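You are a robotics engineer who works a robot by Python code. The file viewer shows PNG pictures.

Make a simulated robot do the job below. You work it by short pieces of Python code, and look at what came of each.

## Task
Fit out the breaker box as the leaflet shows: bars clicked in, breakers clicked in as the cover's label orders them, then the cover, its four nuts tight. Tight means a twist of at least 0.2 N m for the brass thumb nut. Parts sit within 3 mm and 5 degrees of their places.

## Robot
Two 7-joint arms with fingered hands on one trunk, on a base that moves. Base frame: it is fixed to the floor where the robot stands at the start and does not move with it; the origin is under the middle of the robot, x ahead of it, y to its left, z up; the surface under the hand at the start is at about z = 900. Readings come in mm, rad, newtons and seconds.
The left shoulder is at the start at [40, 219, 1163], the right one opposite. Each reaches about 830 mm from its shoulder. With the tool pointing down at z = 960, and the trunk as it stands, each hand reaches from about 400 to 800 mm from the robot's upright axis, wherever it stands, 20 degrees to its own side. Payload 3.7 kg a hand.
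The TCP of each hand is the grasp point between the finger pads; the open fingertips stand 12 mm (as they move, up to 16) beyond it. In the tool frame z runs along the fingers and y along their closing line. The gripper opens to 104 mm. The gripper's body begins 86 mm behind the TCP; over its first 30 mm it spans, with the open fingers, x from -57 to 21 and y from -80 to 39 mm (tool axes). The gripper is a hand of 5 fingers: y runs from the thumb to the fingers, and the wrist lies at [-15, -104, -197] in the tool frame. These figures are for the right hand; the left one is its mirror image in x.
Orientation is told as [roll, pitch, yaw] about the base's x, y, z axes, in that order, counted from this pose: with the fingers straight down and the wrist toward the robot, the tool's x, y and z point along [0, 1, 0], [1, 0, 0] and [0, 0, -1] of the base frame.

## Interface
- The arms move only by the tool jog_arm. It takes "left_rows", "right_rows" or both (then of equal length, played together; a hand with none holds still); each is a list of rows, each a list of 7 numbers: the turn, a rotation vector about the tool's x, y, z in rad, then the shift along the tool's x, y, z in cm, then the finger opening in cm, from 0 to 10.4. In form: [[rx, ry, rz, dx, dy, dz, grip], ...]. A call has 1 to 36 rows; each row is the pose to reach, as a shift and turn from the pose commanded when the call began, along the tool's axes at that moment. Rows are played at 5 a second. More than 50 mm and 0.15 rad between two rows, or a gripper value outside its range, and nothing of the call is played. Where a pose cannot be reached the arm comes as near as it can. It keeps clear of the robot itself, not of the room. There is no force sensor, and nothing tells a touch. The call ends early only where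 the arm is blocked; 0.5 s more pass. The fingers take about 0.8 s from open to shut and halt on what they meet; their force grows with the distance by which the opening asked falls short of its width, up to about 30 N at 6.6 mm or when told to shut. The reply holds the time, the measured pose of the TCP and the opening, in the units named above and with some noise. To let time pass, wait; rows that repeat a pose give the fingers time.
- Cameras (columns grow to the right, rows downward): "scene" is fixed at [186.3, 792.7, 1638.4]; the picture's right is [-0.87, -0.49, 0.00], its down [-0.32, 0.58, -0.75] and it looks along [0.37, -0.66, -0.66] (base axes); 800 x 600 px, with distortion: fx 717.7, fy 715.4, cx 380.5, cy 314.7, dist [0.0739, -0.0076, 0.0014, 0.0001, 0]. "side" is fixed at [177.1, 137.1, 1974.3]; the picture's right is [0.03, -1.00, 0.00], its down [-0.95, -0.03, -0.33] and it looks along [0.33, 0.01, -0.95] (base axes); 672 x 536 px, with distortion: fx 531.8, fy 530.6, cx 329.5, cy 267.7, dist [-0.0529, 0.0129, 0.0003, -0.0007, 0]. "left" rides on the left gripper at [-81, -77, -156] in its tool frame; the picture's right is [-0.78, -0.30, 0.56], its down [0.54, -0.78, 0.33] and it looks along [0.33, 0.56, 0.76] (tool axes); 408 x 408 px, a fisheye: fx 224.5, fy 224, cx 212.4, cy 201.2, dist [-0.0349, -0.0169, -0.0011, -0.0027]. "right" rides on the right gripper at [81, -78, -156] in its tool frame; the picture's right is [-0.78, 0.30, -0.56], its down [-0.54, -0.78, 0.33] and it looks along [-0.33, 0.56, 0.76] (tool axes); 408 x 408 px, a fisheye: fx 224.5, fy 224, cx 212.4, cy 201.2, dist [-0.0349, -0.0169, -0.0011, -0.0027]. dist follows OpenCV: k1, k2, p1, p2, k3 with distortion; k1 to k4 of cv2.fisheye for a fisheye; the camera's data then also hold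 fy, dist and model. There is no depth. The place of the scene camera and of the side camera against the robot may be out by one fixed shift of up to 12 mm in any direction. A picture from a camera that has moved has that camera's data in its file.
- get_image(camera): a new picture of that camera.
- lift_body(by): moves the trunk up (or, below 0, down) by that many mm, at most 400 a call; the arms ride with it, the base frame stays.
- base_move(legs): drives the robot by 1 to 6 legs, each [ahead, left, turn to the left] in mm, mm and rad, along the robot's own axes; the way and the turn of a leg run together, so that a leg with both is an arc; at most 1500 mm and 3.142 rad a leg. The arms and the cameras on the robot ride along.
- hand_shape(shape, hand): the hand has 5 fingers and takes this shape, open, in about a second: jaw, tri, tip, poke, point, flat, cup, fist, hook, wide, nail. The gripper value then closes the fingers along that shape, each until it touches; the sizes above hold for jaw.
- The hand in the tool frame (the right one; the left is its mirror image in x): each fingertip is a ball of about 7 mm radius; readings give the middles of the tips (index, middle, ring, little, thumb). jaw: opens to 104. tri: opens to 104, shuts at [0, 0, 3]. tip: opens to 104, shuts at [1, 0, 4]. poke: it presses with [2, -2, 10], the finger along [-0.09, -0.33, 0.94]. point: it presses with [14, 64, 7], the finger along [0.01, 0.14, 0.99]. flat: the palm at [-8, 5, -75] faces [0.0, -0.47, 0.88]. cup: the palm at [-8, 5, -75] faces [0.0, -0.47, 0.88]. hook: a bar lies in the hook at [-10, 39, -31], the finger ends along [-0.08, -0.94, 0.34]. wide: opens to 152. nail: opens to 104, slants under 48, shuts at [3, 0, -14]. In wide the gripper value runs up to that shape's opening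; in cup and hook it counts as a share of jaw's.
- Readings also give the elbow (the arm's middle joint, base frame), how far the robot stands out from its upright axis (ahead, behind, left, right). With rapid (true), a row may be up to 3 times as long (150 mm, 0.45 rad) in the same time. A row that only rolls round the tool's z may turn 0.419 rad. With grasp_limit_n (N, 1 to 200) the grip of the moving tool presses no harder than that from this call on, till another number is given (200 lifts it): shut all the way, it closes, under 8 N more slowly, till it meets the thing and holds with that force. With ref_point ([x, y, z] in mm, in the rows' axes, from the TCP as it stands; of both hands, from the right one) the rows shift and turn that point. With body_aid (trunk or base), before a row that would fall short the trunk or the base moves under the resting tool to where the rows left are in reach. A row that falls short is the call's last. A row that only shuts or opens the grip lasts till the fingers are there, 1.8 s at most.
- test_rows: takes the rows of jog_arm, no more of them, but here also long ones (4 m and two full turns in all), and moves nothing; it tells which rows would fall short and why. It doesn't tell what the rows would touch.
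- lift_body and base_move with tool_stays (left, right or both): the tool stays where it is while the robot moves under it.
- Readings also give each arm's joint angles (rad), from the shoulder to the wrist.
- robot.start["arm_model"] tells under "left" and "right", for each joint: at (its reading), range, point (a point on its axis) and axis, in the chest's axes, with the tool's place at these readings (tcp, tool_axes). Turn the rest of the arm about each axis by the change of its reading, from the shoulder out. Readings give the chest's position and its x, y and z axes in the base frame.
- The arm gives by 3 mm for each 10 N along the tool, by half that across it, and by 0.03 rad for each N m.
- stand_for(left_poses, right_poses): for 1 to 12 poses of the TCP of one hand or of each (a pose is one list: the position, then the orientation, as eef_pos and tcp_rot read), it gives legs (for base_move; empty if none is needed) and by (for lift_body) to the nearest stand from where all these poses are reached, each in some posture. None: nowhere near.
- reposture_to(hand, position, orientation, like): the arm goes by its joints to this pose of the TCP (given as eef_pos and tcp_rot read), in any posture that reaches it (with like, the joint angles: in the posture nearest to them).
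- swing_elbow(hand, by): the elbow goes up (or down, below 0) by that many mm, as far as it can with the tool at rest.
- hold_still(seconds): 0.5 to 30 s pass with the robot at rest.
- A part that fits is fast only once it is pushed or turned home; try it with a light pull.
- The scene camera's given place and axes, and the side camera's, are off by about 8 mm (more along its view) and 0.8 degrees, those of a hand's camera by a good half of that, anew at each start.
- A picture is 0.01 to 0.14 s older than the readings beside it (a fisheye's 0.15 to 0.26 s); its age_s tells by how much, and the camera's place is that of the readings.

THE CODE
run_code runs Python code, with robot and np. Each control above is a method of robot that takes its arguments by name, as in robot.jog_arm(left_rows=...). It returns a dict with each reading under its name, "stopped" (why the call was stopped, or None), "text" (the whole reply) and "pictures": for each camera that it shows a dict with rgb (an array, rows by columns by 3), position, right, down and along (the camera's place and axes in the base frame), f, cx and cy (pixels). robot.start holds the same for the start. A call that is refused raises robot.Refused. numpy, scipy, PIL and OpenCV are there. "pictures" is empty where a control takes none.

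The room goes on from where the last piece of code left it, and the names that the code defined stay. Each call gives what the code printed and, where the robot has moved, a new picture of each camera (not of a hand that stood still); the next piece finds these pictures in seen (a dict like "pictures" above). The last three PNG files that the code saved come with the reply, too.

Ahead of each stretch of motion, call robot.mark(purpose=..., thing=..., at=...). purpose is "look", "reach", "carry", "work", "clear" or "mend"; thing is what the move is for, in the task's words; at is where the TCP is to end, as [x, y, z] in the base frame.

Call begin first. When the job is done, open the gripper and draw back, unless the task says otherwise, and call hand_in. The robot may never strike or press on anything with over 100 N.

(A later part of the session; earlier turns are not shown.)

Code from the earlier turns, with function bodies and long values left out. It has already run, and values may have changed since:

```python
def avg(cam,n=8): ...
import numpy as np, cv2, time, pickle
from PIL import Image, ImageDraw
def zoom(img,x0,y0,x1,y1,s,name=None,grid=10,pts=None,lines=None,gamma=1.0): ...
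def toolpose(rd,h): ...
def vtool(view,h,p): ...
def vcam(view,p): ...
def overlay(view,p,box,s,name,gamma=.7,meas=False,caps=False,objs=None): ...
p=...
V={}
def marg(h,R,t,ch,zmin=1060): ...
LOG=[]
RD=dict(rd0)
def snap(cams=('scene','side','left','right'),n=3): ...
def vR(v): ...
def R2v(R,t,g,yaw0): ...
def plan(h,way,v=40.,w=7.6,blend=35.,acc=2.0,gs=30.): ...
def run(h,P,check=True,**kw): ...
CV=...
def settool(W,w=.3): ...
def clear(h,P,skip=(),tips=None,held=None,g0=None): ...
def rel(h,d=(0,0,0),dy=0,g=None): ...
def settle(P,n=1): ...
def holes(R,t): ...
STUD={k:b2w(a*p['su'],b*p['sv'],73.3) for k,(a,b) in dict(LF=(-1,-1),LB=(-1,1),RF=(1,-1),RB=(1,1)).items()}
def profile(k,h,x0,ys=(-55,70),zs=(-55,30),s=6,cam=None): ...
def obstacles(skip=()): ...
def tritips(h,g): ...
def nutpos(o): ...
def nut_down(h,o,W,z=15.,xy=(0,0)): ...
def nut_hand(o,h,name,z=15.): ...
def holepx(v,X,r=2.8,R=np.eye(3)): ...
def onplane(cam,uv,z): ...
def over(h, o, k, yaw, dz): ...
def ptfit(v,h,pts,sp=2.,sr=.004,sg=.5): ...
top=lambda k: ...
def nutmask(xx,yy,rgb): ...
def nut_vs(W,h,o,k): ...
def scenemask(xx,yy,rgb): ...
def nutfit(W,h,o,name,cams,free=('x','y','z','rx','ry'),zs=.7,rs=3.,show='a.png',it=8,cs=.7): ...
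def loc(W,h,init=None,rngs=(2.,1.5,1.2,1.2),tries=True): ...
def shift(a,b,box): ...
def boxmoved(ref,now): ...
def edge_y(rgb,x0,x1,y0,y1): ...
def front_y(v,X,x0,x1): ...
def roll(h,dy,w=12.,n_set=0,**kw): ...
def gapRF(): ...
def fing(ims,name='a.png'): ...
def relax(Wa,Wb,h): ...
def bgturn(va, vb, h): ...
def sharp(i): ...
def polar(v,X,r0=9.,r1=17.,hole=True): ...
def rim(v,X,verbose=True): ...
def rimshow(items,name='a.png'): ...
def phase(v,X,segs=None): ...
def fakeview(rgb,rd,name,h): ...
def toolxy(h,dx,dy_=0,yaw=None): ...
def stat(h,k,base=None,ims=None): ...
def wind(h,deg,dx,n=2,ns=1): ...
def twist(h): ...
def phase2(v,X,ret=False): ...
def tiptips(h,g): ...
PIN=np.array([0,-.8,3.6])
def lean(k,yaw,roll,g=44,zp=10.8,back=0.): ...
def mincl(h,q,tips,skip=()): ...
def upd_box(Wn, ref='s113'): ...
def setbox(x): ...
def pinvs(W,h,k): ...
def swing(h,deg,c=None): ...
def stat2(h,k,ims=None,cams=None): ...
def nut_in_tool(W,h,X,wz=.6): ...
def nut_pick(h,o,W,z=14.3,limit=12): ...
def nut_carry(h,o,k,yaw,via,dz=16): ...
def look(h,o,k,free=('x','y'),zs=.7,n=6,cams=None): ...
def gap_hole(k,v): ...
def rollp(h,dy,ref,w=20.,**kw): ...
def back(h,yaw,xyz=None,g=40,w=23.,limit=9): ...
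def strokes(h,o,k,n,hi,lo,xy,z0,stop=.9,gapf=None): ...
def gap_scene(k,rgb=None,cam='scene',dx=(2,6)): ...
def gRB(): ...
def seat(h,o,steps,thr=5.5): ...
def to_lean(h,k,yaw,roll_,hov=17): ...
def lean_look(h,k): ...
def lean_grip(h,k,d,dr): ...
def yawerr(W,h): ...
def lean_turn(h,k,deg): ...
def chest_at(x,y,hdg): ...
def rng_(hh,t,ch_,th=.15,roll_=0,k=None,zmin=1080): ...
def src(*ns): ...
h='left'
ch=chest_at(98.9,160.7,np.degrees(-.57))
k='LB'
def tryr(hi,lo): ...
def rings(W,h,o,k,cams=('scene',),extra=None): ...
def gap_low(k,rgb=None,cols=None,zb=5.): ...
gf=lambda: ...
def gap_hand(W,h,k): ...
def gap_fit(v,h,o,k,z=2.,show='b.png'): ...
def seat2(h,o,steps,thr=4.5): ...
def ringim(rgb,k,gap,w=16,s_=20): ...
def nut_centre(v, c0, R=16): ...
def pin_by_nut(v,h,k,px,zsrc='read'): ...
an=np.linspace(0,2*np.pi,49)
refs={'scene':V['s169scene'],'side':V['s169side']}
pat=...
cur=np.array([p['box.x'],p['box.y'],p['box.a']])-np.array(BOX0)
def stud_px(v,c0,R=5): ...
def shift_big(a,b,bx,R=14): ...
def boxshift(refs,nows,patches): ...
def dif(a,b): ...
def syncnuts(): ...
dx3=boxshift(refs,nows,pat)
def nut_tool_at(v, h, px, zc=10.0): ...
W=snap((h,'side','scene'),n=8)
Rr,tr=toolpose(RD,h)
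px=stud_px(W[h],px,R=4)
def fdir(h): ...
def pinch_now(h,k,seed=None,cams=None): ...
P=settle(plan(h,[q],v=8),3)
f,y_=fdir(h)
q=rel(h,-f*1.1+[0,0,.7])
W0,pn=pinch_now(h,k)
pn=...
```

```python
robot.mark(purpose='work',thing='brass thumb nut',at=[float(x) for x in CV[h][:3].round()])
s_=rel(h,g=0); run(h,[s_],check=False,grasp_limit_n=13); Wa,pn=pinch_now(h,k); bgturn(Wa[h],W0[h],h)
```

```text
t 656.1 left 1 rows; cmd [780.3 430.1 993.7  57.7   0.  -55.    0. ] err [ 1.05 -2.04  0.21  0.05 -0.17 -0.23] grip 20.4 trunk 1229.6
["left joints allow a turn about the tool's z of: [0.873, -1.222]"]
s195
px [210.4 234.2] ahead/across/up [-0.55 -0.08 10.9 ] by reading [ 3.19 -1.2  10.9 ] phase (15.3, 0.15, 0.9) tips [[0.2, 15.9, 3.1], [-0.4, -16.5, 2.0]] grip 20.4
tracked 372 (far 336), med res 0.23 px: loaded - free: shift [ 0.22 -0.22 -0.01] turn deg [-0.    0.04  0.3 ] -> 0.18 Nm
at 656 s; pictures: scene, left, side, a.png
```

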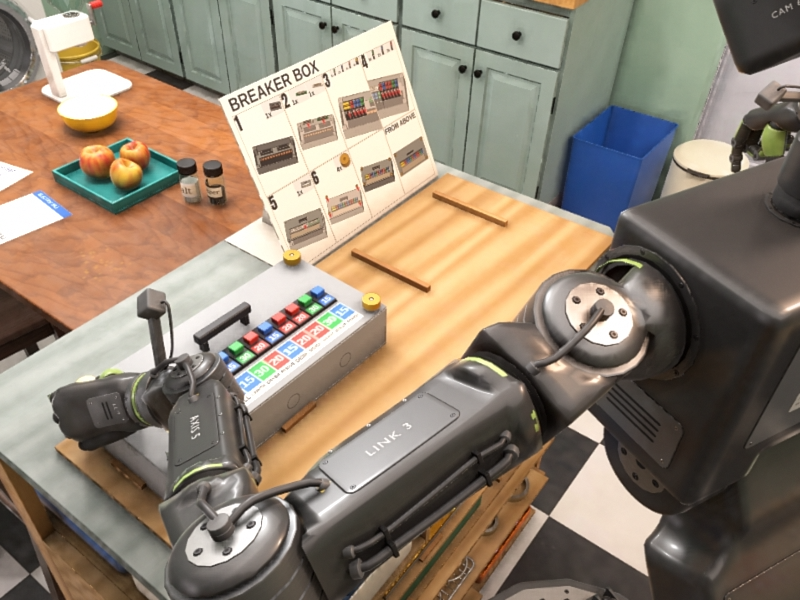

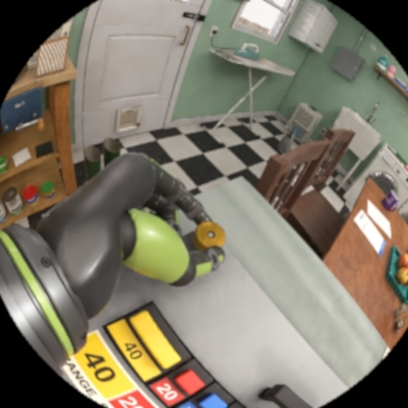

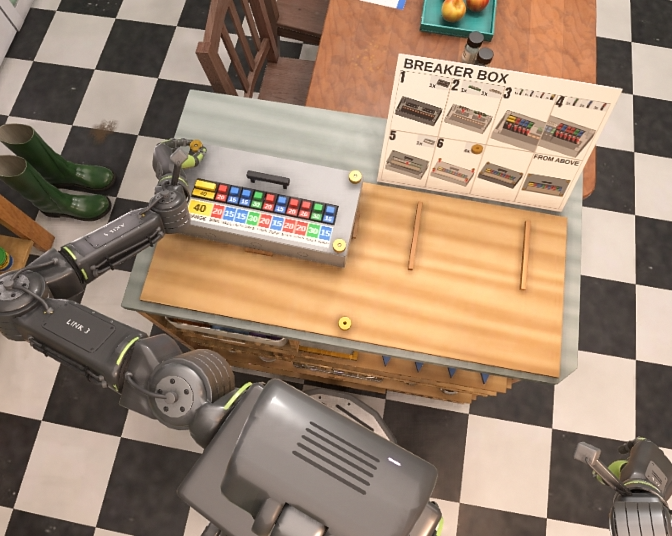

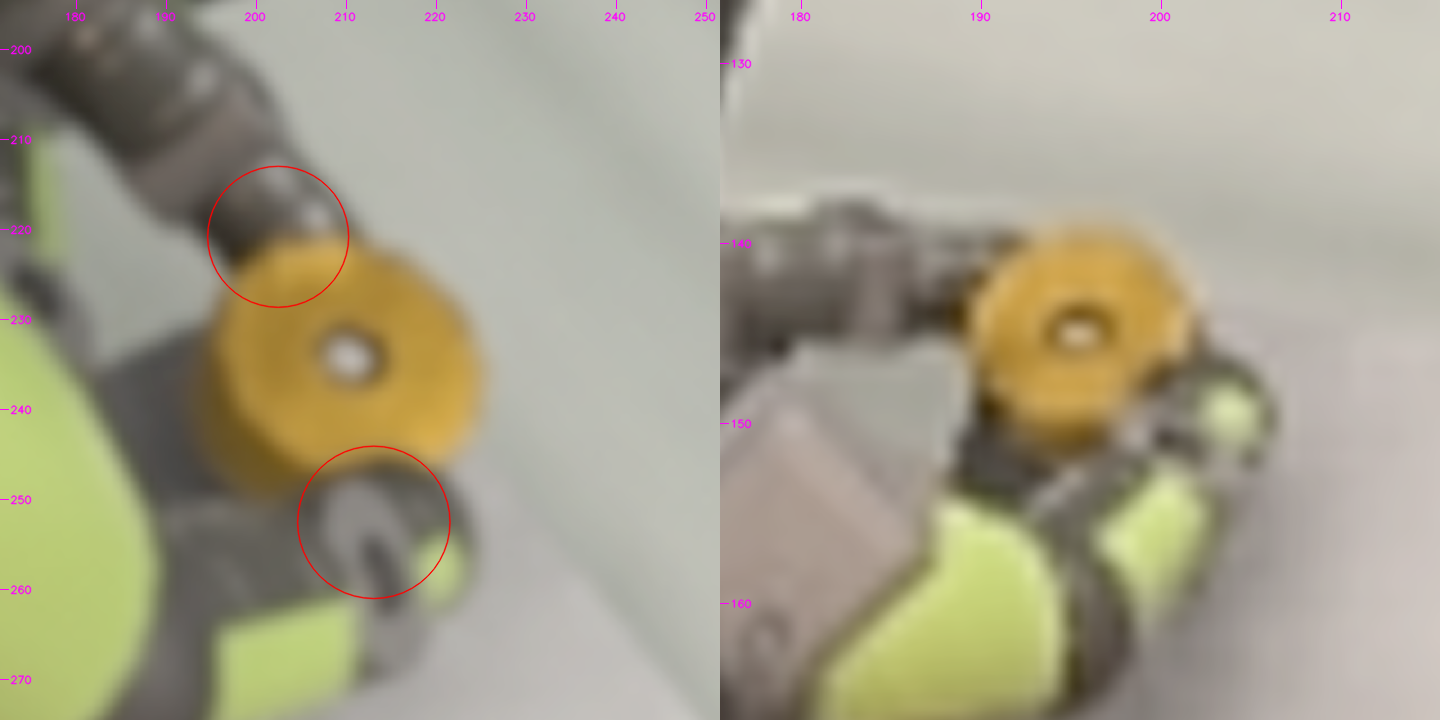

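```python
loc(W0,h); loc(Wa,h); y0=yawerr(W0,h); print('free',y0,'shut',yawerr(Wa,h))
def lturn(h,k,deg):
    n=int(np.ceil(deg/5)); P=[swing(h,deg*(i+1)/n) for i in range(n)]; run(h,P+[P[-1]]*2)
    W,pn=pinch_now(h,k); loc(W,h); print('give %.2f deg -> %.2f Nm'%(yawerr(W,h)-y0,np.radians(yawerr(W,h)-y0)/.03)); return W
Wb=lturn(h,k,11)
```

```text
loc score 116 N 146 e 0.43 actual-cmd [-2.48 -1.21  0.81  0.31 -0.33 -0.11] -read [-3.53  0.83  0.6   0.26 -0.16  0.12] sd [0.11 0.19 0.29]
loc score 112 N 144 e 0.46 actual-cmd [-2.21 -1.54  0.79  0.56 -0.23 -0.11] -read [-3.27  0.5   0.58  0.51 -0.06  0.13] sd [0.11 0.19 0.3 ]
free 0.3123160493999535 shut 0.5593760119317039
t 657.4 left 5 rows; cmd [780.8 430.5 993.7  46.7   0.  -55.    0. ] err [ 0.78 -1.8  -0.19  0.23 -0.17 -0.18] grip 20.0 trunk 1228.5
["left joints allow a turn about the tool's z of: [1.92, -2.793]"]
s196
px [210.9 234.2] ahead/across/up [-0.86  0.15 10.5 ] by reading [ 3.   -0.56 10.5 ] phase (8.5, 0.14, 0.8) tips [[0.2, 15.9, 3.1], [-1.1, -17.8, 3.0]] grip 20.0
loc score 145 N 183 e 0.46 actual-cmd [-2.23 -1.23  0.23  0.63 -0.15  0.07] -read [-3.01  0.57  0.42  0.41  0.02  0.24] sd [0.1  0.15 0.32]
give 0.32 deg -> 0.18 Nm
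at 657 s; pictures: scene, left, side, a.png
```

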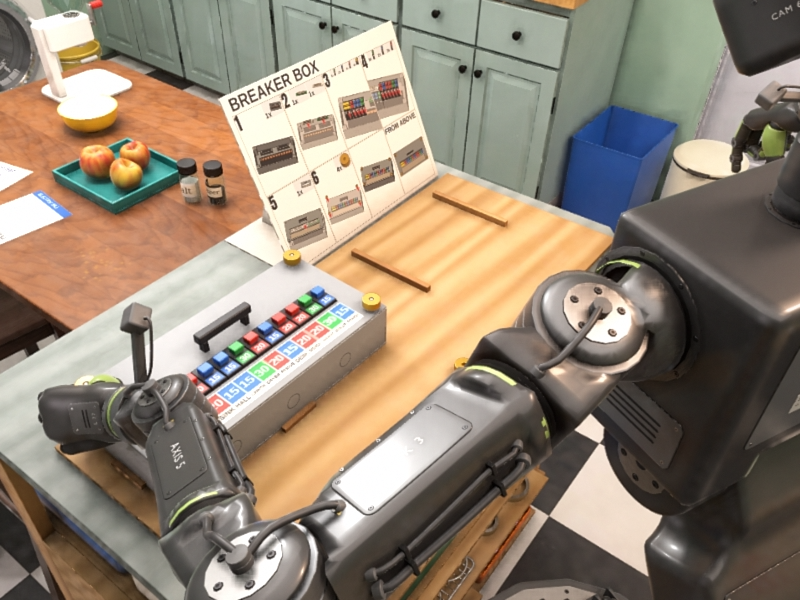

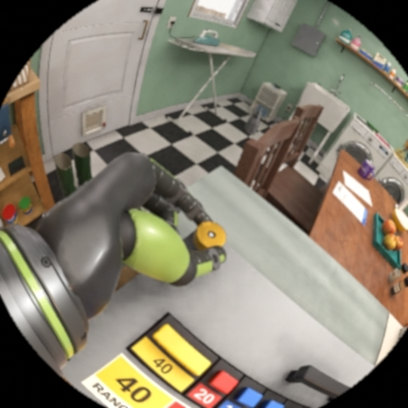

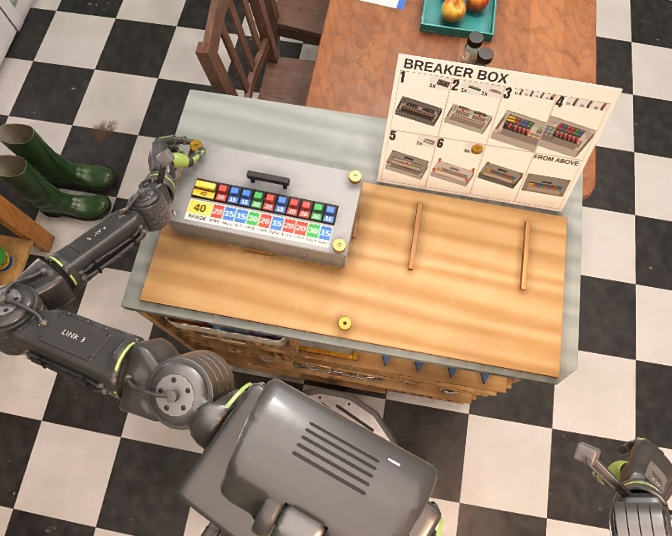

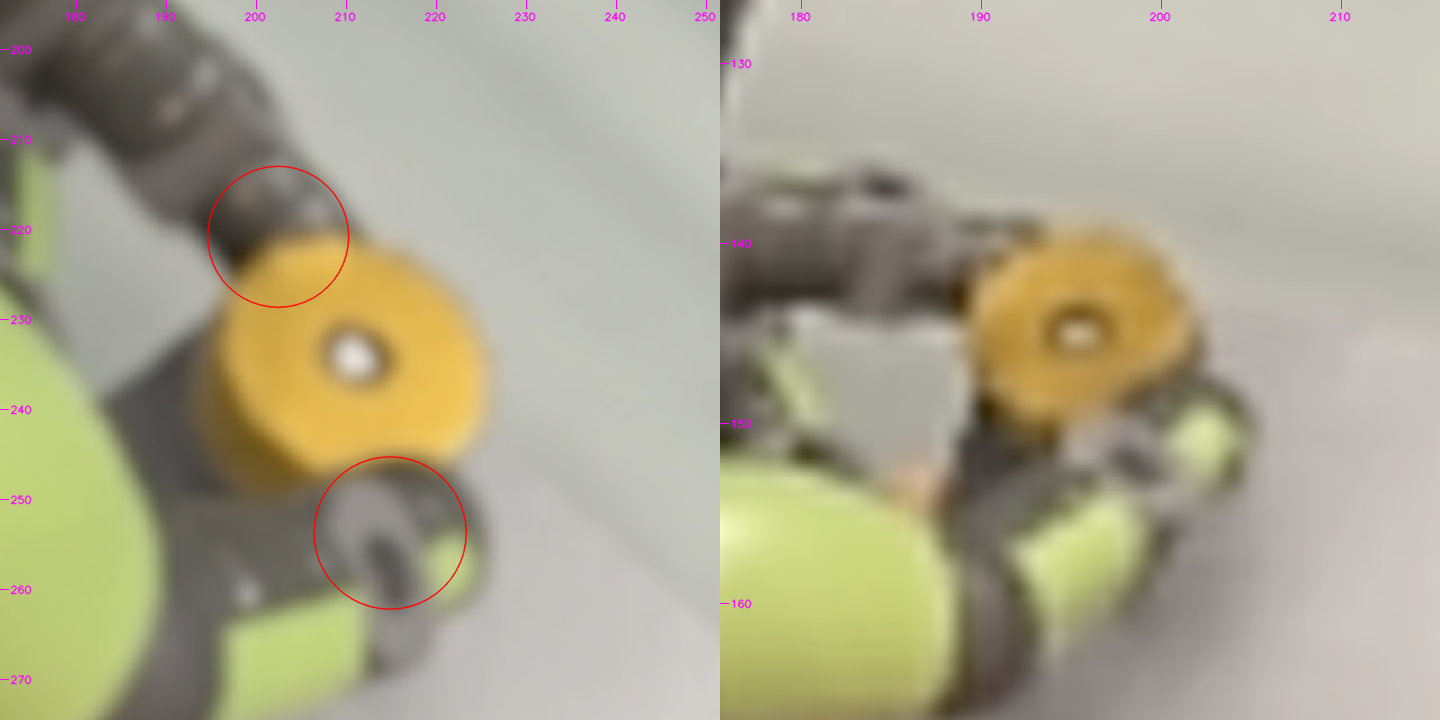

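```python
Wb=lturn(h,k,9)
```

```text
t 658.2 left 4 rows; cmd [781.2 430.7 993.7  37.7   0.  -55.    0. ] err [ 0.76 -0.91 -0.19  0.17 -0.17 -0.06] grip 19.6 trunk 1228.5
["left joints allow a turn about the tool's z of: [1.571, -2.967]"]
s197
px [211.3 234.6] ahead/across/up [-1.1   0.61 10.49] by reading [ 2.33  0.43 10.49] phase (1.4, 0.11, 1.0) tips [[-0.6, 14.4, 4.0], [-1.1, -17.8, 3.0]] grip 19.6
loc score 164 N 198 e 0.38 actual-cmd [-2.07 -0.33  0.83  0.63 -0.01  0.29] -read [-2.82  0.59  1.02  0.46  0.16  0.36] sd [0.11 0.2  0.35]
give 0.32 deg -> 0.18 Nm
at 658 s; pictures: scene, left, side, a.png
```

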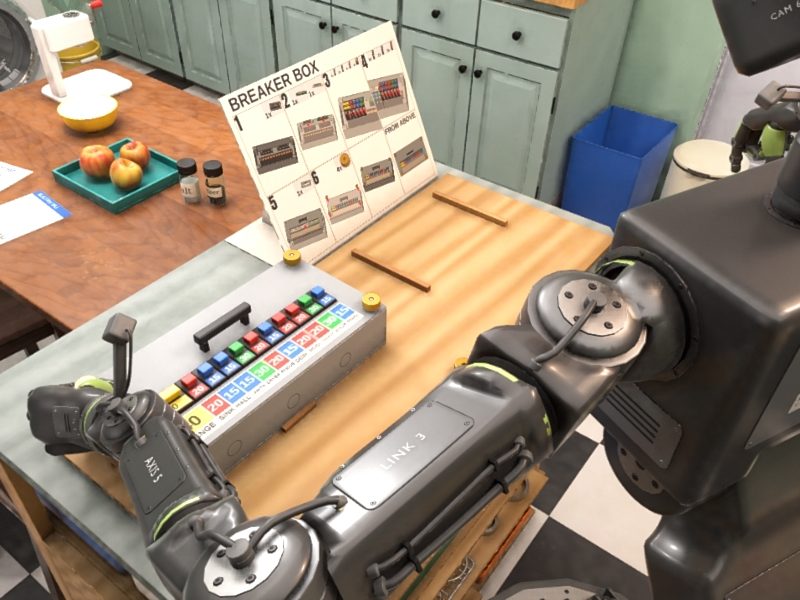

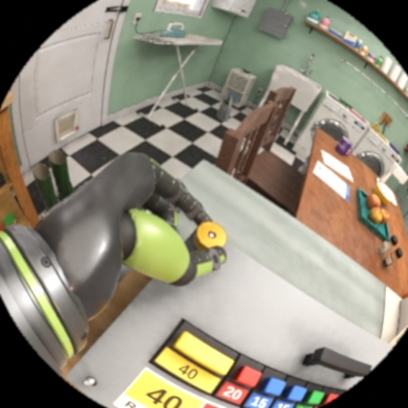

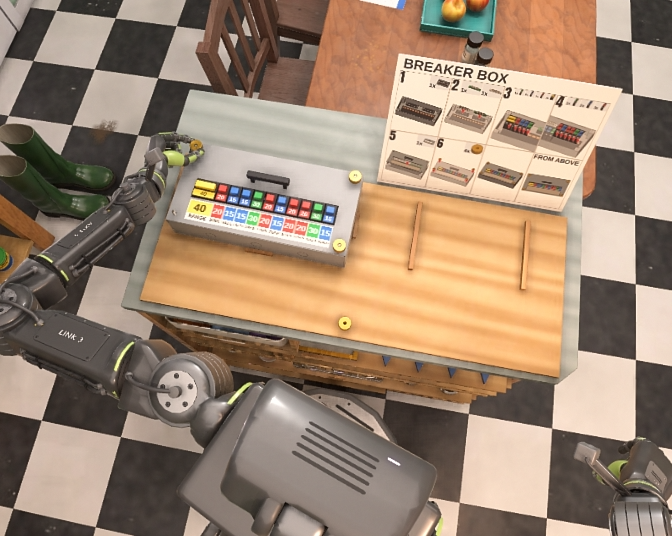

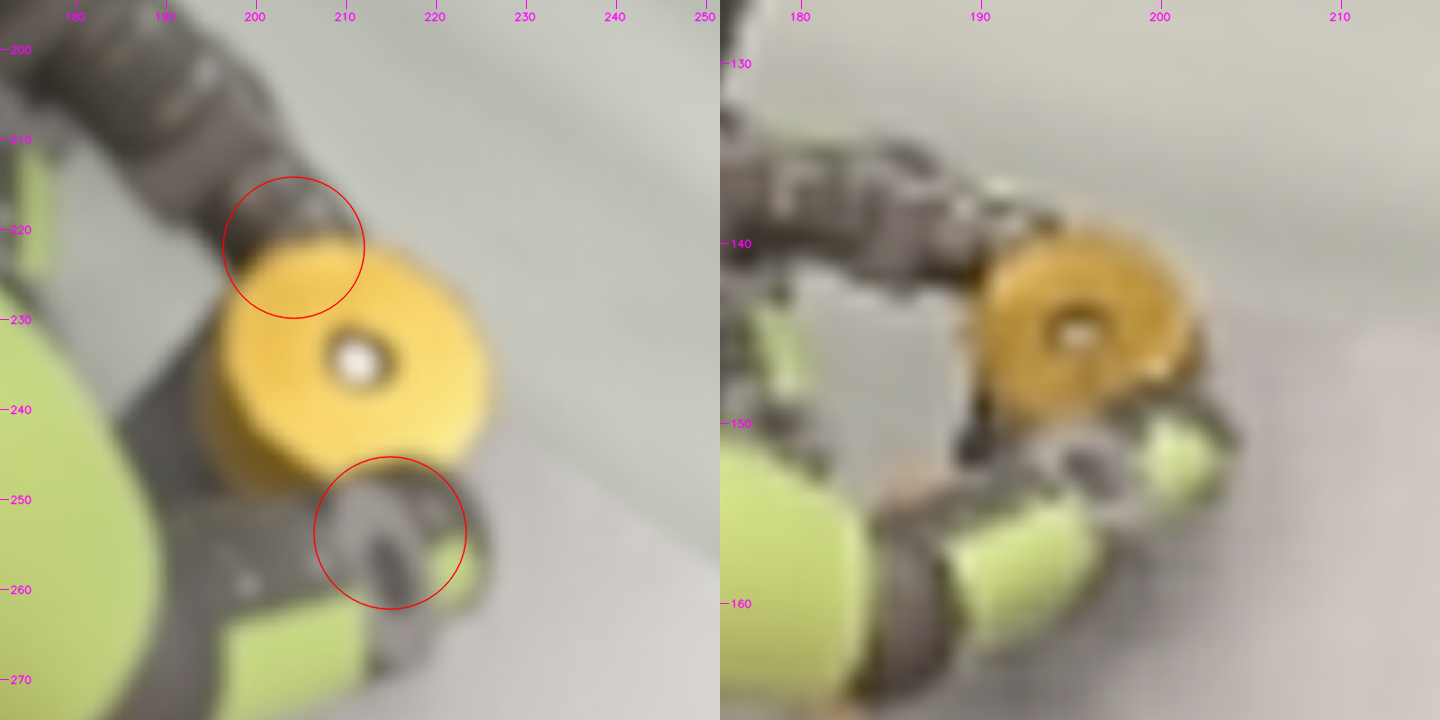

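```python
Wb=lturn(h,k,12)
```

```text
t 659.3 left 5 rows; cmd [781.9 430.9 993.7  25.7   0.  -55.    0. ] err [ 2.65 -5.5  -0.59 -0.03  0.06 -0.29] grip 18.7 trunk 1228.7
["left joints allow a turn about the tool's z of: [1.745, 0.0]"]
s198
px [206.3 235.1] ahead/across/up [ 3.75  0.67 10.11] by reading [ 7.15  0.6  10.11] phase (2.8, 0.12, 1.1) tips [[-0.9, 13.7, 4.0], [-0.4, -16.1, 2.4]] grip 18.7
loc score 192 N 289 e 0.67 actual-cmd [ 0.66 -1.8   0.4   0.56 -0.28 -0.26] -read [-1.98  3.69  0.99  0.59 -0.33  0.03] sd [0.1  0.12 0.26]
give 0.25 deg -> 0.14 Nm
at 659 s; pictures: scene, left, side, a.png
```

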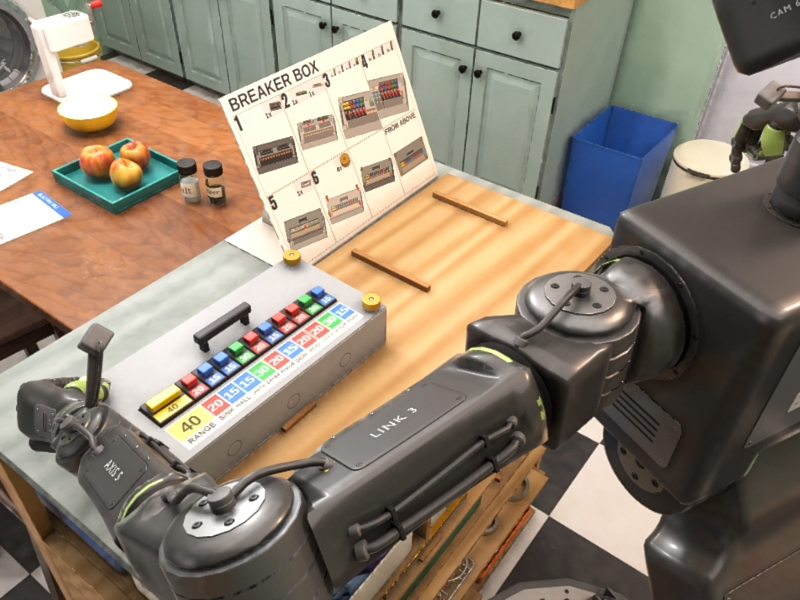

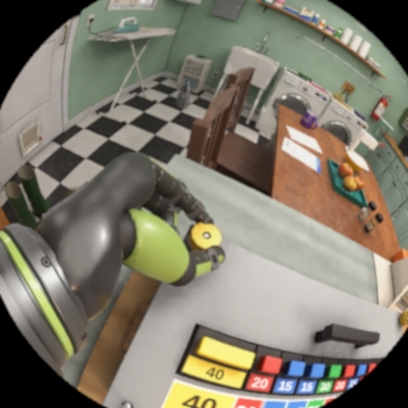

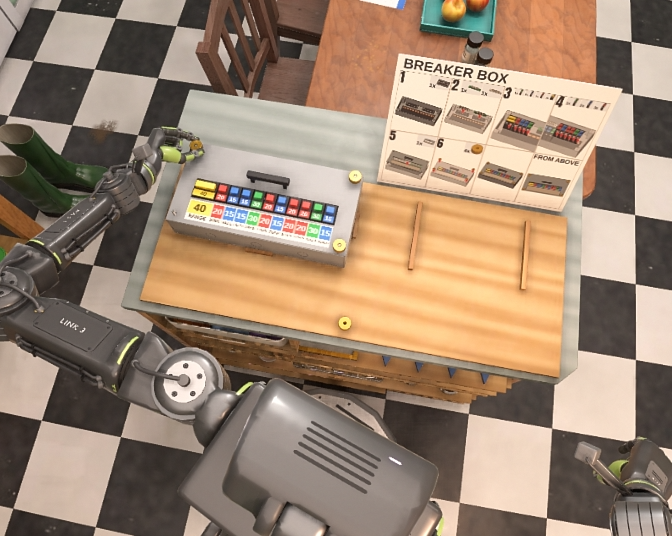

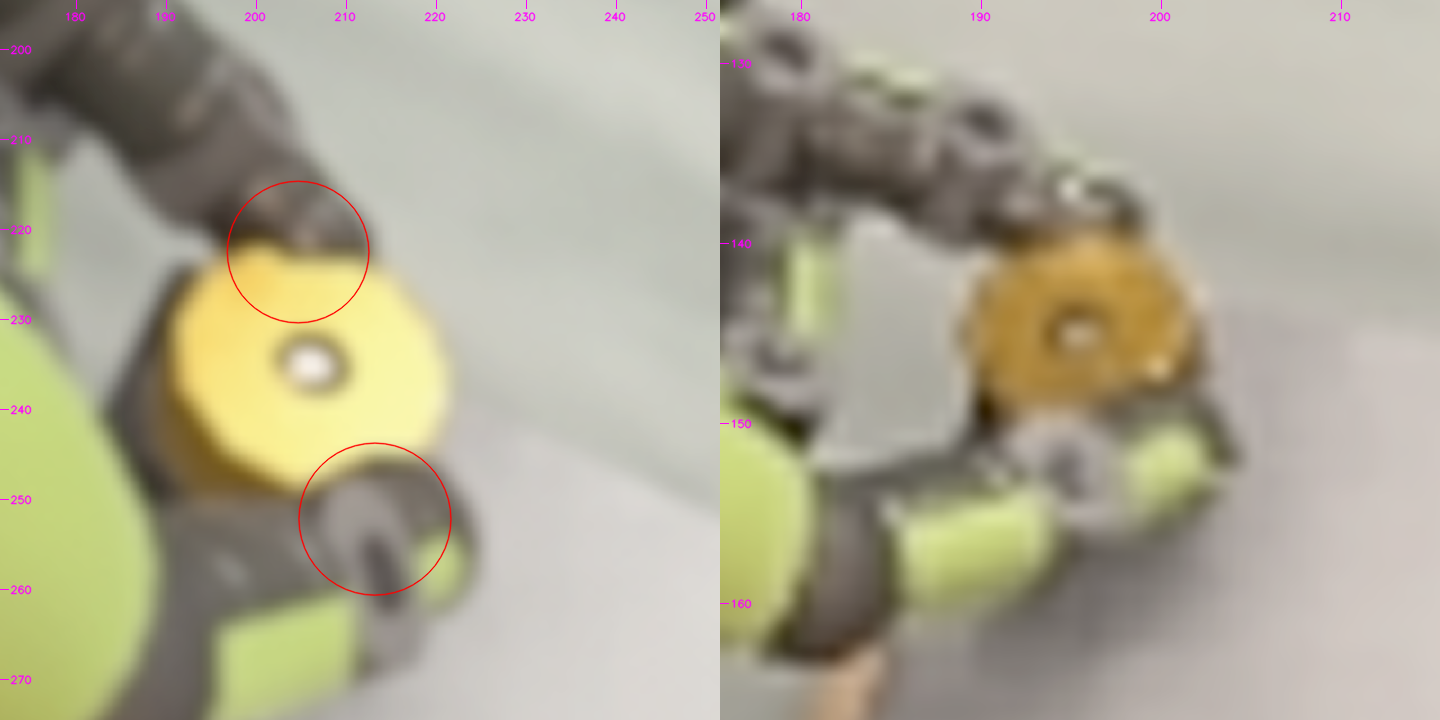

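```python
am=robot.start['arm_model']['left']; rng=np.array([j['range'] for j in am['joints']]) if 'joints' in am else None
print(rng.T if rng is not None else am)
for tag,rr,_ in LOG[-9:]:
    if 'left_joint angles' in rr: print(rr['t'],rr['left_joint angles'],rr['left_elbow'],rr['left_eef_pos'],rr['chest position'][2])
Wn,pn=pinch_now(h,k,seed=(206,235))
nows={'scene':avg('scene',6),'side':avg('side',6)}; dx4=boxshift(refs,nows,pat); print(dx4-dx3)
for y in(57,47,37,30,25,20,10,0): x=swing(h,CV[h][3]-y); m=marg(h,vR(x),x[:3],ch); print(y,np.round(m[0],2),np.round(m[1],2) if len(m)>1 else '')
```

```text
{'at': [0.11205, 1.99613, 0.55327, 2.19283, 1.85773, -1.34513, 0.8128], 'range': [[-1.15192, 2.96706], [-0.40143, 2.56563], [-2.56563, 2.56563], [0.03491, 2.51327], [-2.86234, 2.86234], [-2.00713, 2.00713], [-3.00197, 3.00197]], 'point': [[38.8, 148.9, 0.8], [38.8, 217.4, 1.0], [34.3, 304.0, 40.1], [39.8, 501.8, 142.9], [111.1, 447.8, 177.2], [244.5, 307.0, 222.0], [277.7, 307.1, 178.1]], 'axis': [[0.0, -1.0, -0.0015], [0.9936, -0.0002, 0.1129], [0.0466, -0.9103, -0.4113], [0.6096, 0.3521, -0.7102], [-0.6702, 0.7073, -0.2246], [-0.5785, -0.6875, -0.4389], [-0.603, -0.0018, 0.7977]], 'slides': [False, False, False, False, False, False, False], 'tcp': [349.3, 292.4, 24.9], 'tool_axes': [[-0.0012, 1.0, 0.0013], [1.0, 0.0012, 0.0015], [0.0015, 0.0013, -1.0]]}
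642.0 [1.965, 1.876, -2.335, 1.965, 0.098, -0.848, 2.744] [356.9, 616.0, 1184.0] [774.3, 435.3, 992.6] 1230.9
644.5 [1.967, 1.874, -2.337, 1.963, 0.098, -0.85, 2.745] [358.5, 621.5, 1187.7] [774.7, 434.7, 992.5] 1230.9
646.2 [1.93, 1.948, -2.246, 2.021, 0.145, -0.85, 2.656] [338.2, 624.4, 1183.3] [762.5, 444.3, 1007.5] 1230.9
648.1 [1.969, 1.824, -2.356, 1.953, 0.098, -0.888, 2.796] [374.6, 613.3, 1193.1] [783.0, 428.1, 992.6] 1230.9
653.5 [1.969, 1.824, -2.354, 1.958, 0.099, -0.901, 2.8] [374.6, 613.3, 1193.1] [781.1, 428.3, 993.9] 1230.9
656.1 [1.969, 1.822, -2.354, 1.96, 0.101, -0.904, 2.8] [374.6, 613.3, 1193.1] [781.4, 428.1, 993.9] 1229.6
657.4 [1.922, 1.894, -2.272, 1.892, 0.155, -0.613, 2.609] [353.4, 622.3, 1187.2] [781.6, 428.7, 993.5] 1228.5
658.2 [1.813, 1.895, -2.178, 1.805, 0.257, -0.363, 2.464] [350.6, 623.3, 1198.5] [782.0, 429.8, 993.5] 1228.5
659.3 [1.51, 1.829, -1.974, 1.653, 0.414, -0.021, 2.32] [365.0, 620.8, 1226.2] [784.5, 425.4, 993.1] 1228.7
s199
px [206.3 235.1] ahead/across/up [ 3.76  0.68 10.11] by reading [ 7.15  0.6  10.11] phase (2.7, 0.12, 1.1) tips [[-0.9, 13.7, 4.0], [-0.4, -16.1, 2.4]] grip 18.7
scene (255, 310, 300, 375) [ 0.09 -0.67] 0.95 [ 0.64 -1.12]
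scene (292, 284, 335, 335) [1.43 0.13] 0.96 [-1.89 -0.75]
scene (195, 303, 252, 348) [ 0.77 -1.76] 0.98 [ 1.28 -3.25]
scene (356, 288, 384, 312) [1.76 1.56] 0.86 [-3.83  1.75]
side (190, 180, 240, 222) [ 1.16 -2.23] 0.9 [ 5.15 -1.94]
side (240, 172, 290, 232) [ 0.85 -0.7 ] 0.92 [ 1.63 -1.66]
side (290, 195, 350, 252) [0.35 0.9 ] 0.93 [-1.98 -0.76]
box shift [ 1.62 -2.4 ] turn -1.947 deg res [ 0.1   0.12 -0.08 -0.08  0.28 -0.03  0.16 -0.44 -0.05  0.09 -0.06 -0.15 -0.35  0.49]
[ 0.4 -0.3 -0. ]
57 0.56 -0.07
47 0.59 0.21
37 0.63 0.51
30 0.72 0.73
25 0.76 0.76
20 0.77 0.78
10 0.83 0.8
0 0.95 0.79
at 659 s; pictures: a.png
```

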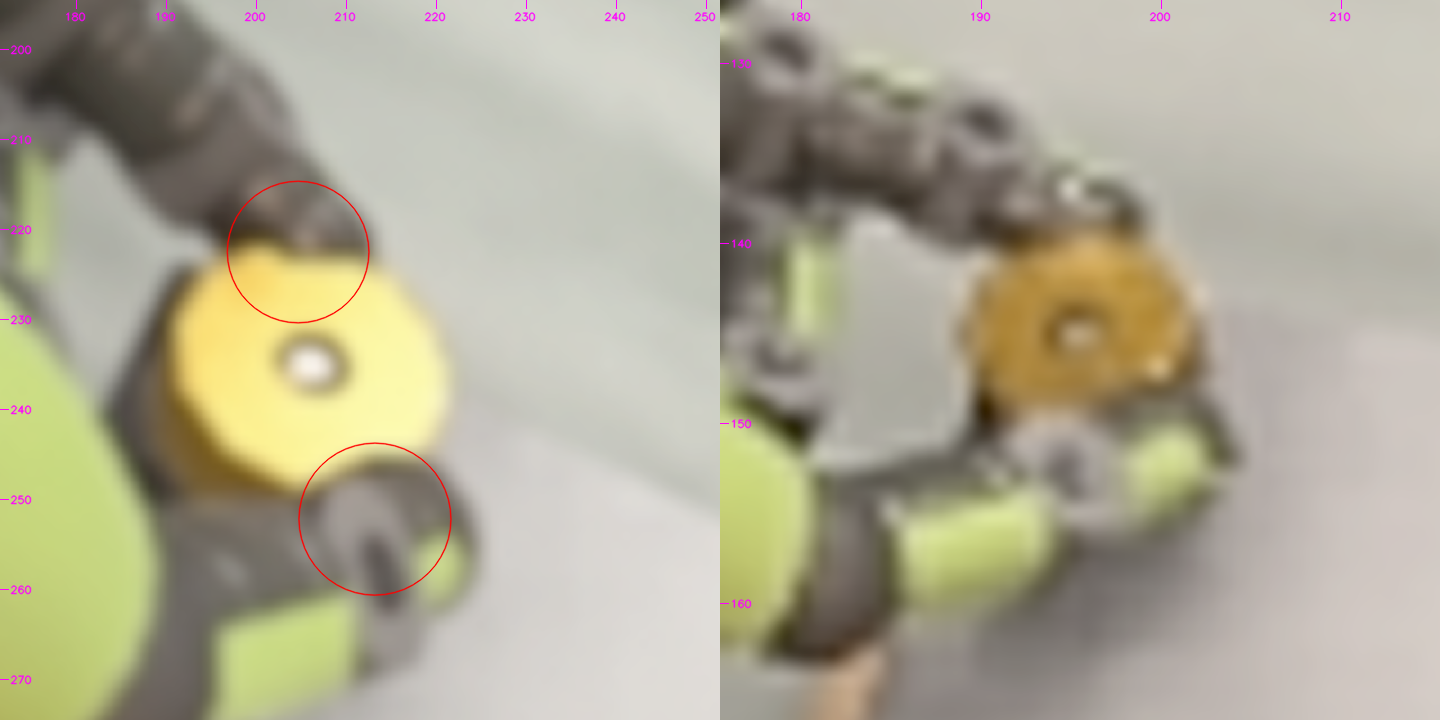

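```python
for tag,rr,_ in LOG:
    if 'right_joint angles' in rr and (430<rr.get('t',0)<442 or 524<rr.get('t',0)<544) and 'cmd' in rr:
        print(rr['t'],rr['right_joint angles'],rr['right_elbow'],'err',(np.array(rr['right_eef_pos'])-rr['cmd']['right'][:3]).round(1),'yaw',rr['cmd']['right'][3].round(1),'g',rr['right_grip_width'],rr['chest position'])
# whole-body flex: right hand's picture place in the side camera
for s in('s190','s193','s194','s195','s196','s197','s198'):
    print(s,shift(V['s192side']['rgb'],V[s+'side']['rgb'],(580,440,660,500)).round(2),shift(V['s192side']['rgb'],V[s+'side']['rgb'],(300,420,400,490)).round(2))
```

```text
434.1 [1.37, 1.269, -1.728, 1.951, 2.34, -0.34, 0.086] [366.8, -303.1, 1207.8] err [ 0.8 -0.2 -2.3] yaw 26.0 g 44.0 [98.1, 161.1, 1230.2]
437.5 [1.29, 1.253, -1.696, 1.932, 2.375, -0.319, 0.01] [370.2, -300.1, 1196.7] err [-2.  -0.5 -0.9] yaw 26.0 g 16.6 [97.9, 161.2, 1230.2]
438.8 [1.51, 1.272, -1.977, 2.033, 2.124, -0.112, 0.344] [370.3, -303.8, 1217.3] err [-1.8 -0.5  0.1] yaw 18.0 g 16.2 [97.6, 161.1, 1230.1]
439.9 [1.899, 1.203, -2.464, 2.131, 2.494, 0.166, 0.106] [381.2, -293.7, 1253.3] err [-2.8 -0.9 -0.1] yaw 10.0 g 15.8 [97.5, 161.2, 1229.0]
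441.4 [1.908, 1.201, -2.478, 2.14, 2.503, 0.188, 0.101] [380.4, -293.8, 1257.1] err [-0.8 -0.5 -1.2] yaw 10.0 g 42.2 [99.1, 160.2, 1228.6]
524.5 [1.637, 0.295, -1.85, 1.054, 1.302, -1.847, 2.353] [509.2, -38.8, 1245.1] err [-1.  -0.9 -0.7] yaw -80.0 g 43.3 [100.1, 164.1, 1230.6]
527.8 [1.436, 1.016, -1.806, 1.988, 0.173, -0.988, 2.784] [426.5, -249.2, 1199.2] err [-0.7 -0.3 -0.1] yaw -35.7 g 43.3 [98.2, 161.4, 1230.0]
531.0 [1.269, 1.005, -1.658, 1.953, 0.115, -0.981, 2.74] [423.6, -246.3, 1176.4] err [3.2 3.5 0.8] yaw -35.7 g 18.9 [100.6, 163.7, 1231.5]
532.2 [1.11, 0.873, -1.459, 1.969, 0.084, -1.36, 2.768] [438.7, -218.0, 1135.7] err [5.  4.3 1.3] yaw -50.7 g 18.2 [103.3, 165.2, 1230.9]
533.9 [1.107, 0.876, -1.463, 1.974, 0.089, -1.372, 2.77] [436.1, -219.9, 1134.1] err [-0.8 -0.3 -1.2] yaw -50.7 g 43.1 [100.0, 162.1, 1229.7]
536.8 [1.339, 1.117, -1.712, 1.744, 0.489, -0.257, 2.176] [402.4, -273.3, 1191.3] err [-0.5 -0.8 -0.8] yaw -8.4 g 42.6 [100.0, 161.6, 1229.2]
538.9 [1.335, 1.117, -1.709, 1.744, 0.485, -0.258, 2.178] [402.4, -273.3, 1191.3] err [-0.4 -0.9 -1. ] yaw -8.4 g 18.6 [99.9, 161.7, 1229.2]
540.4 [1.143, 1.096, -1.482, 1.881, 0.25, -0.628, 2.435] [396.8, -272.2, 1163.5] err [-1.2  0.5 -1.3] yaw -22.4 g 18.2 [98.4, 160.2, 1230.1]
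541.6 [1.107, 1.068, -1.443, 1.925, 0.194, -0.778, 2.515] [401.8, -265.9, 1156.1] err [-1.8  0.2  0.2] yaw -28.4 g 16.4 [98.0, 160.2, 1230.1]
543.3 [1.103, 1.063, -1.442, 1.93, 0.178, -0.805, 2.522] [407.1, -263.1, 1154.1] err [ 0.1  0.1 -1.3] yaw -28.4 g 44.0 [100.0, 159.7, 1229.6]
s190 [0.05 0.03] [0.08 0.02]
s193 [0.08 0.04] [ 0.07 -0.02]
s194 [ 0.04 -0.08] [ 0.02 -0.32]
s195 [-0.02 -0.51] [-0.19 -1.24]
s196 [-0.09 -0.2 ] [-0.28 -0.83]
s197 [-0.2 -0.6] [-0.56 -1.27]
s198 [ 0.36 -0.86] [ 0.74 -2.11]
at 659 s; pictures: none, as the robot has not moved
```

```python
setbox(cur+dx4); syncnuts(); Wl=Wn
run(h,[rel(h,g=42),rel(h,g=42)]); print(RD['chest position'],RD['left_joint angles'])
W0,pn=pinch_now(h,k); loc(Wl,h); loc(W0,h); relax(Wl,W0,h); bgturn(Wl[h],W0[h],h)
```

```text
{'LF': array([626.79, 458.78, 980.95]), 'LB': array([782.04, 428.11, 980.95]), 'RF': array([559.4 , 117.63, 980.95]), 'RB': array([714.66,  86.97, 980.95])}
t 660.7 left 2 rows; cmd [781.9 430.9 993.7  25.7   0.  -55.   42. ] err [ 1.45 -1.2   0.51  0.25 -0.06 -0.23] grip 43.5 trunk 1228.8
["left joints allow a turn about the tool's z of: [1.745, 0.0]"]
[97.3, 161.3, 1228.8] [1.494, 1.833, -1.963, 1.649, 0.415, -0.016, 2.321]
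s200
px [211.5 235.2] ahead/across/up [-1.47  0.81 11.2 ] by reading [ 2.08  1.04 11.2 ] phase (3.1, 0.11, 0.6) tips [[-0.3, 28.0, 4.1], [-0.5, -29.3, 3.0]] grip 43.5
loc score 202 N 291 e 0.58 actual-cmd [ 1.17 -2.22  0.57  0.48 -0.31 -0.27] -read [-0.27 -1.02  0.06  0.22 -0.26 -0.04] sd [0.09 0.11 0.26]
loc score 209 N 297 e 0.59 actual-cmd [-0.22  2.26  0.45  0.48 -0.24 -0.31] -read [-1.66  3.45 -0.06  0.22 -0.18 -0.08] sd [0.09 0.11 0.23]
loaded - free: shift [ 1.39 -4.48  0.12] turn deg [ 0.07 -0.05  0.  ] -> torque about z 0.00 Nm
tracked 483 (far 387), med res 0.25 px: loaded - free: shift [ 1.42 -4.48  0.16] turn deg [-0.03 -0.01 -0.03] -> -0.02 Nm
at 661 s; pictures: scene, left, side, a.png
```

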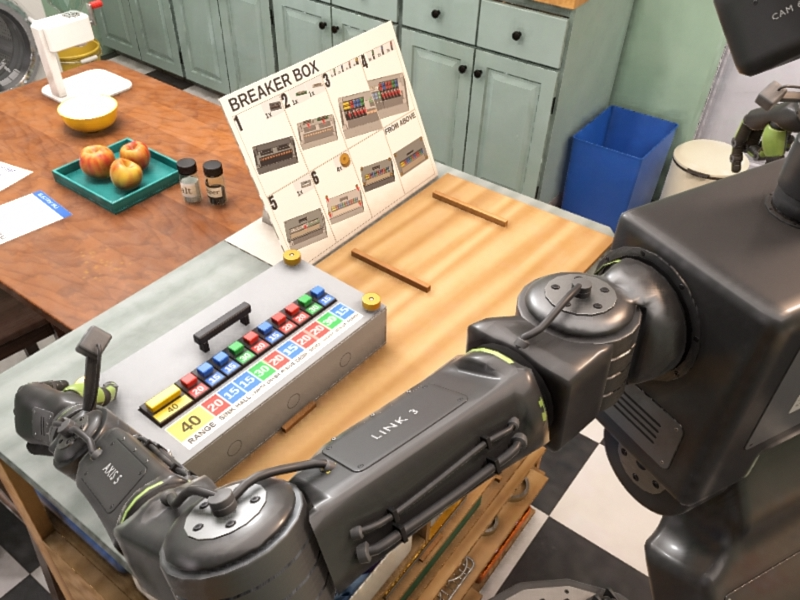

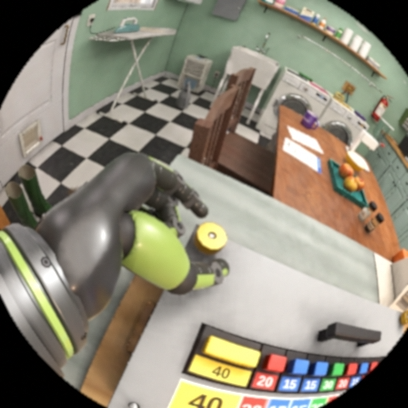

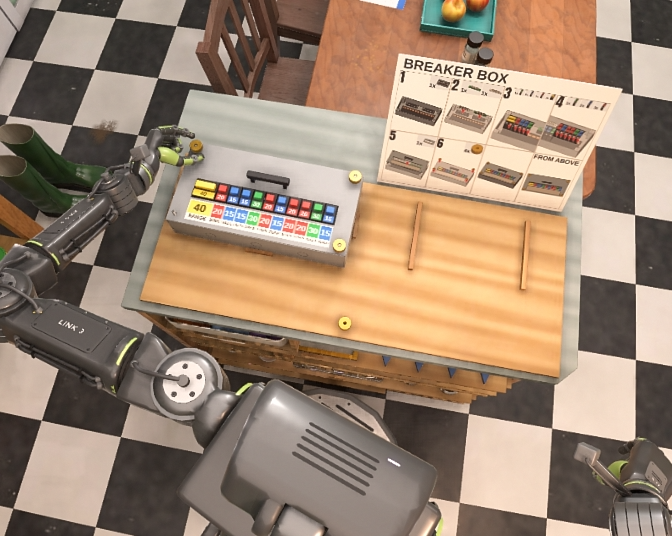

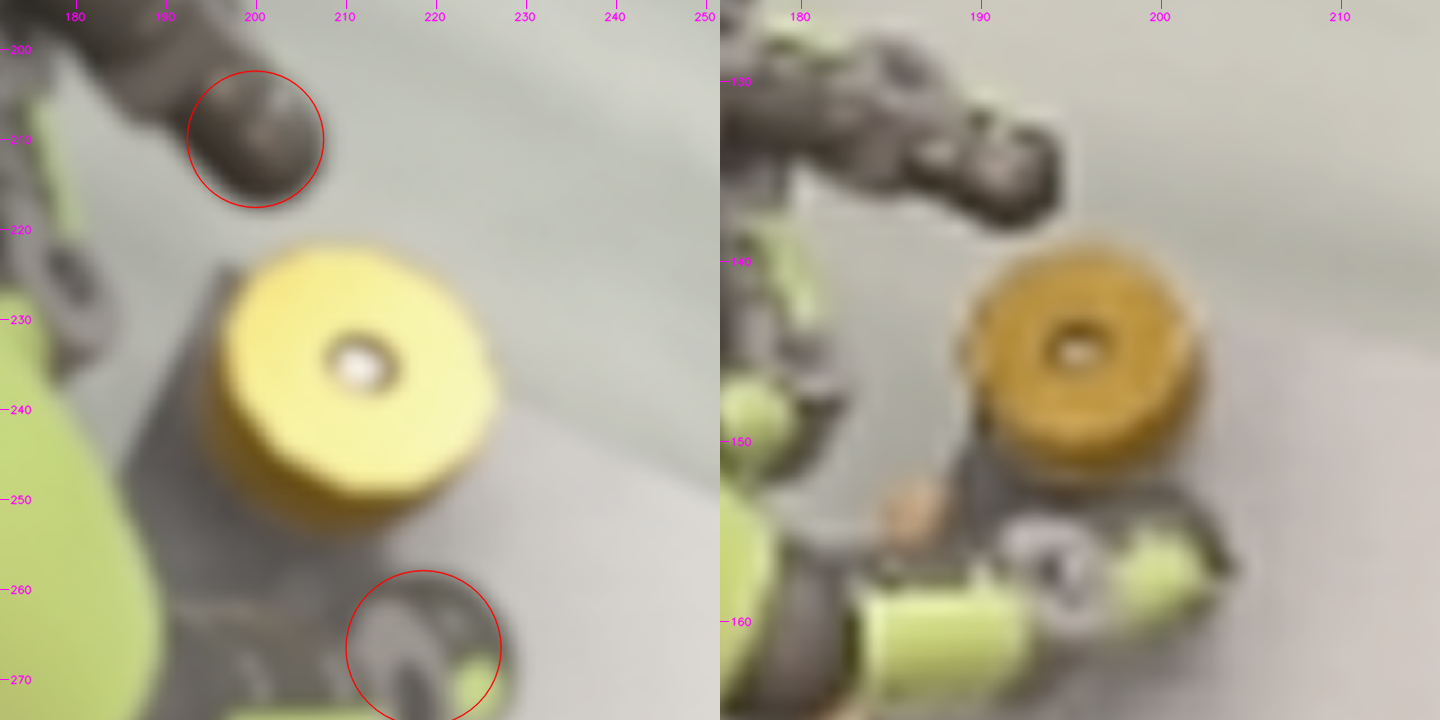

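```python
for kk in('s146right','s147right','s148right','s149right','s150right','s159right','s160right','s161right','s162right','s163right','s164right','s165right','s166right','s167right','s190left','s194left','s195left','s196left','s197left','s198left','s200left'):
    hh=kk[4:]; v=V[kk]; rd=v['rd']; st_='RF' if kk<'s155' else 'RB'
    seed={'s146right':(208,253),'s159right':(208,255),'s160right':(210,247),'s161right':(212,246)}.get(kk,(205,245) if hh=='right' else (210,235))
    px=stud_px(v,np.array(seed,float),R=6); px=stud_px(v,px,R=4); ph=phase2(v,onplane(vcam(v,p),px,STUD['RF'][2]+15.2)); yaw=R2v(*vtool(v,hh,p),0,np.degrees(rd[hh+'_tcp_rot'][2]))[3]
    print(kk,rd['t'],'yaw cam %.2f read %.2f'%(yaw,np.degrees(rd[hh+'_tcp_rot'][2])),'phase',ph,'flat-hand %.1f'%((ph[0]+15-yaw+10)%30-10),nut_tool_at(v,hh,px),rd[hh+'_fingertips'][0],rd[hh+'_fingertips'][4],rd[hh+'_grip_width'])
```

```text
s146right 434.1 yaw cam 25.68 read 25.90 phase (13.8, 0.12, 0.9) flat-hand 3.1 ahead -3.25 across -0.35 up 29.28 [0.4, 29.0, 4.5] [0.5, -30.2, 3.2] 44.0
s147right 437.5 yaw cam 25.95 read 25.95 phase (14.3, 0.2, 0.8) flat-hand 3.4 ahead -0.65 across -1.51 up 11.08 [0.1, 16.3, 3.7] [-1.1, -17.1, 1.8] 16.6
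s148right 438.8 yaw cam 18.35 read 18.33 phase (12.6, 0.12, 1.1) flat-hand 9.2 ahead -0.50 across -2.34 up 12.08 [1.6, 17.1, 4.1] [-2.3, -17.5, 2.1] 16.2
s149right 439.9 yaw cam 11.00 read 10.77 phase (10.1, 0.12, 0.8) flat-hand 14.1 ahead -0.41 across -3.06 up 11.89 [1.4, 17.3, 5.1] [-4.0, -15.7, 2.3] 15.8
s150right 441.4 yaw cam 9.93 read 9.97 phase (10.7, 0.13, 0.5) flat-hand 15.8 ahead -0.98 across -1.14 up 10.79 [0.2, 26.1, 4.1] [0.4, -28.9, 2.7] 42.2
s159right 527.8 yaw cam -35.81 read -35.75 phase (9.2, 0.13, 0.4) flat-hand 0.0 ahead -2.44 across -0.05 up 28.18 [0.1, 28.6, 3.7] [0.3, -28.5, 2.5] 43.3
s160right 531.0 yaw cam -35.65 read -35.58 phase (8.8, 0.12, 1.1) flat-hand -0.5 ahead 3.66 across 0.08 up 11.39 [3.0, 12.5, 3.3] [-0.3, -18.3, 2.4] 18.9
s161right 532.2 yaw cam -50.11 read -50.08 phase (6.8, 0.11, 1.4) flat-hand 11.9 ahead 7.23 across -0.81 up 11.91 [2.3, 11.8, 1.8] [0.5, -16.2, 1.2] 18.2
s162right 533.9 yaw cam -50.71 read -50.53 phase (6.9, 0.11, 0.6) flat-hand 12.6 ahead -0.21 across 0.02 up 9.40 [-0.1, 28.2, 5.2] [-0.3, -28.6, 3.2] 43.1
s163right 536.8 yaw cam -8.50 read -8.42 phase (7.7, 0.11, 0.8) flat-hand 1.2 ahead -2.27 across 1.79 up 10.09 [-0.1, 28.2, 5.2] [0.8, -28.3, 2.8] 42.6
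s164right 538.9 yaw cam -8.59 read -8.48 phase (9.2, 0.03, 4.8) flat-hand 2.8 ahead -2.72 across 0.59 up 9.90 [-0.1, 14.8, 4.2] [1.2, -20.0, 2.7] 18.6
s165right 540.4 yaw cam -22.04 read -22.00 phase (7.7, 0.12, 1.0) flat-hand 14.7 ahead -1.44 across 0.55 up 9.59 [0.0, 14.8, 4.1] [-1.0, -18.2, 2.2] 18.2
s166right 541.6 yaw cam -27.60 read -27.62 phase (6.2, 0.13, 0.8) flat-hand 18.8 ahead -2.02 across -1.17 up 11.10 [1.5, 16.1, 4.9] [-2.1, -17.1, 1.6] 16.4
s167right 543.3 yaw cam -28.29 read -28.42 phase (8.3, 0.14, 0.5) flat-hand -8.4 ahead -1.09 across 0.36 up 9.57 [0.2, 27.8, 4.3] [0.2, -30.6, 2.9] 44.0
s190left 642.0 yaw cam 56.48 read 56.26 phase (12.4, 0.16, 0.5) flat-hand 0.9 ahead -1.47 across 1.57 up 9.60 [0.8, 27.9, 4.4] [-0.8, -28.5, 3.1] 41.8
s194left 653.5 yaw cam 58.01 read 57.87 phase (16.5, 0.1, 0.9) flat-hand 3.5 ahead -0.97 across -0.12 up 10.90 [-0.8, 28.0, 4.3] [0.0, -28.9, 2.8] 41.8
s195left 656.1 yaw cam 58.26 read 57.75 phase (15.5, 0.15, 0.9) flat-hand 2.2 ahead -0.56 across -0.08 up 10.90 [0.2, 15.9, 3.1] [-0.4, -16.5, 2.0] 20.4
s196left 657.4 yaw cam 47.33 read 46.93 phase (8.8, 0.14, 0.9) flat-hand 6.5 ahead -0.86 across 0.15 up 10.50 [0.2, 15.9, 3.1] [-1.1, -17.8, 3.0] 20.0
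s197left 658.2 yaw cam 38.33 read 37.87 phase (1.8, 0.11, 1.0) flat-hand 8.5 ahead -1.10 across 0.62 up 10.49 [-0.6, 14.4, 4.0] [-1.1, -17.8, 3.0] 19.6
s198left 659.3 yaw cam 26.26 read 25.67 phase (3.3, 0.12, 1.1) flat-hand -8.0 ahead 3.75 across 0.67 up 10.11 [-0.9, 13.7, 4.0] [-0.4, -16.1, 2.4] 18.7
s200left 660.7 yaw cam 26.18 read 25.95 phase (3.4, 0.11, 0.6) flat-hand -7.8 ahead -1.46 across 0.82 up 11.20 [-0.3, 28.0, 4.1] [-0.5, -29.3, 3.0] 43.5
at 661 s; pictures: none, as the robot has not moved
```

```python
q=swing(h,CV[h][3]-50.); q[:3]+=[.6,-.45,0]
P=[swing(h,(CV[h][3]-50.)*s) for s in(.15,.45,.75,.93,1.)]
for i,x in enumerate(P): x[:3]+=np.array([.6,-.45,0])*(i+1)/5
P=settle(np.array(P),3); clear(h,P,tips=tiptips(h,42),g0=42)
robot.mark(purpose='reach',thing='brass thumb nut',at=[float(x) for x in q[:3].round()])
run(h,P); print(RD['chest position'],RD['left_joint angles']); W0,pn=pinch_now(h,k); loc(W0,h)
```

```text
clear(8 rows): thumb3-cover 2.8@0, idx3-cover 4.9@1, lit3-cover 13.3@4, lit2-cover 13.4@4, idx3-n2 13.8@4, thumb2-cover 14.6@0
t 663.2 left 8 rows; cmd [781.3 429.9 993.7  50.    0.  -55.   42. ] err [-0.47 -0.05 -1.99  0.02  0.17 -0.23] grip 43.6 trunk 1228.8
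["left joints allow a turn about the tool's z of: [2.094, -2.618]"]
[97.2, 161.1, 1228.8] [2.039, 1.909, -2.354, 1.913, 0.166, -0.698, 2.588]
s201
px [211.  233.8] ahead/across/up [-0.15  0.69  8.7 ] by reading [ 0.86 -0.23  8.7 ] phase (5.1, 0.08, 0.8) tips [[-0.3, 28.0, 4.1], [-0.5, -29.3, 3.0]] grip 43.6
loc score 145 N 180 e 0.44 actual-cmd [-2.17  1.52  0.2   0.27  0.18 -0.06] -read [-1.7   1.57  2.19  0.25  0.01  0.17] sd [0.09 0.13 0.25]
at 663 s; pictures: scene, left, side, a.png
```

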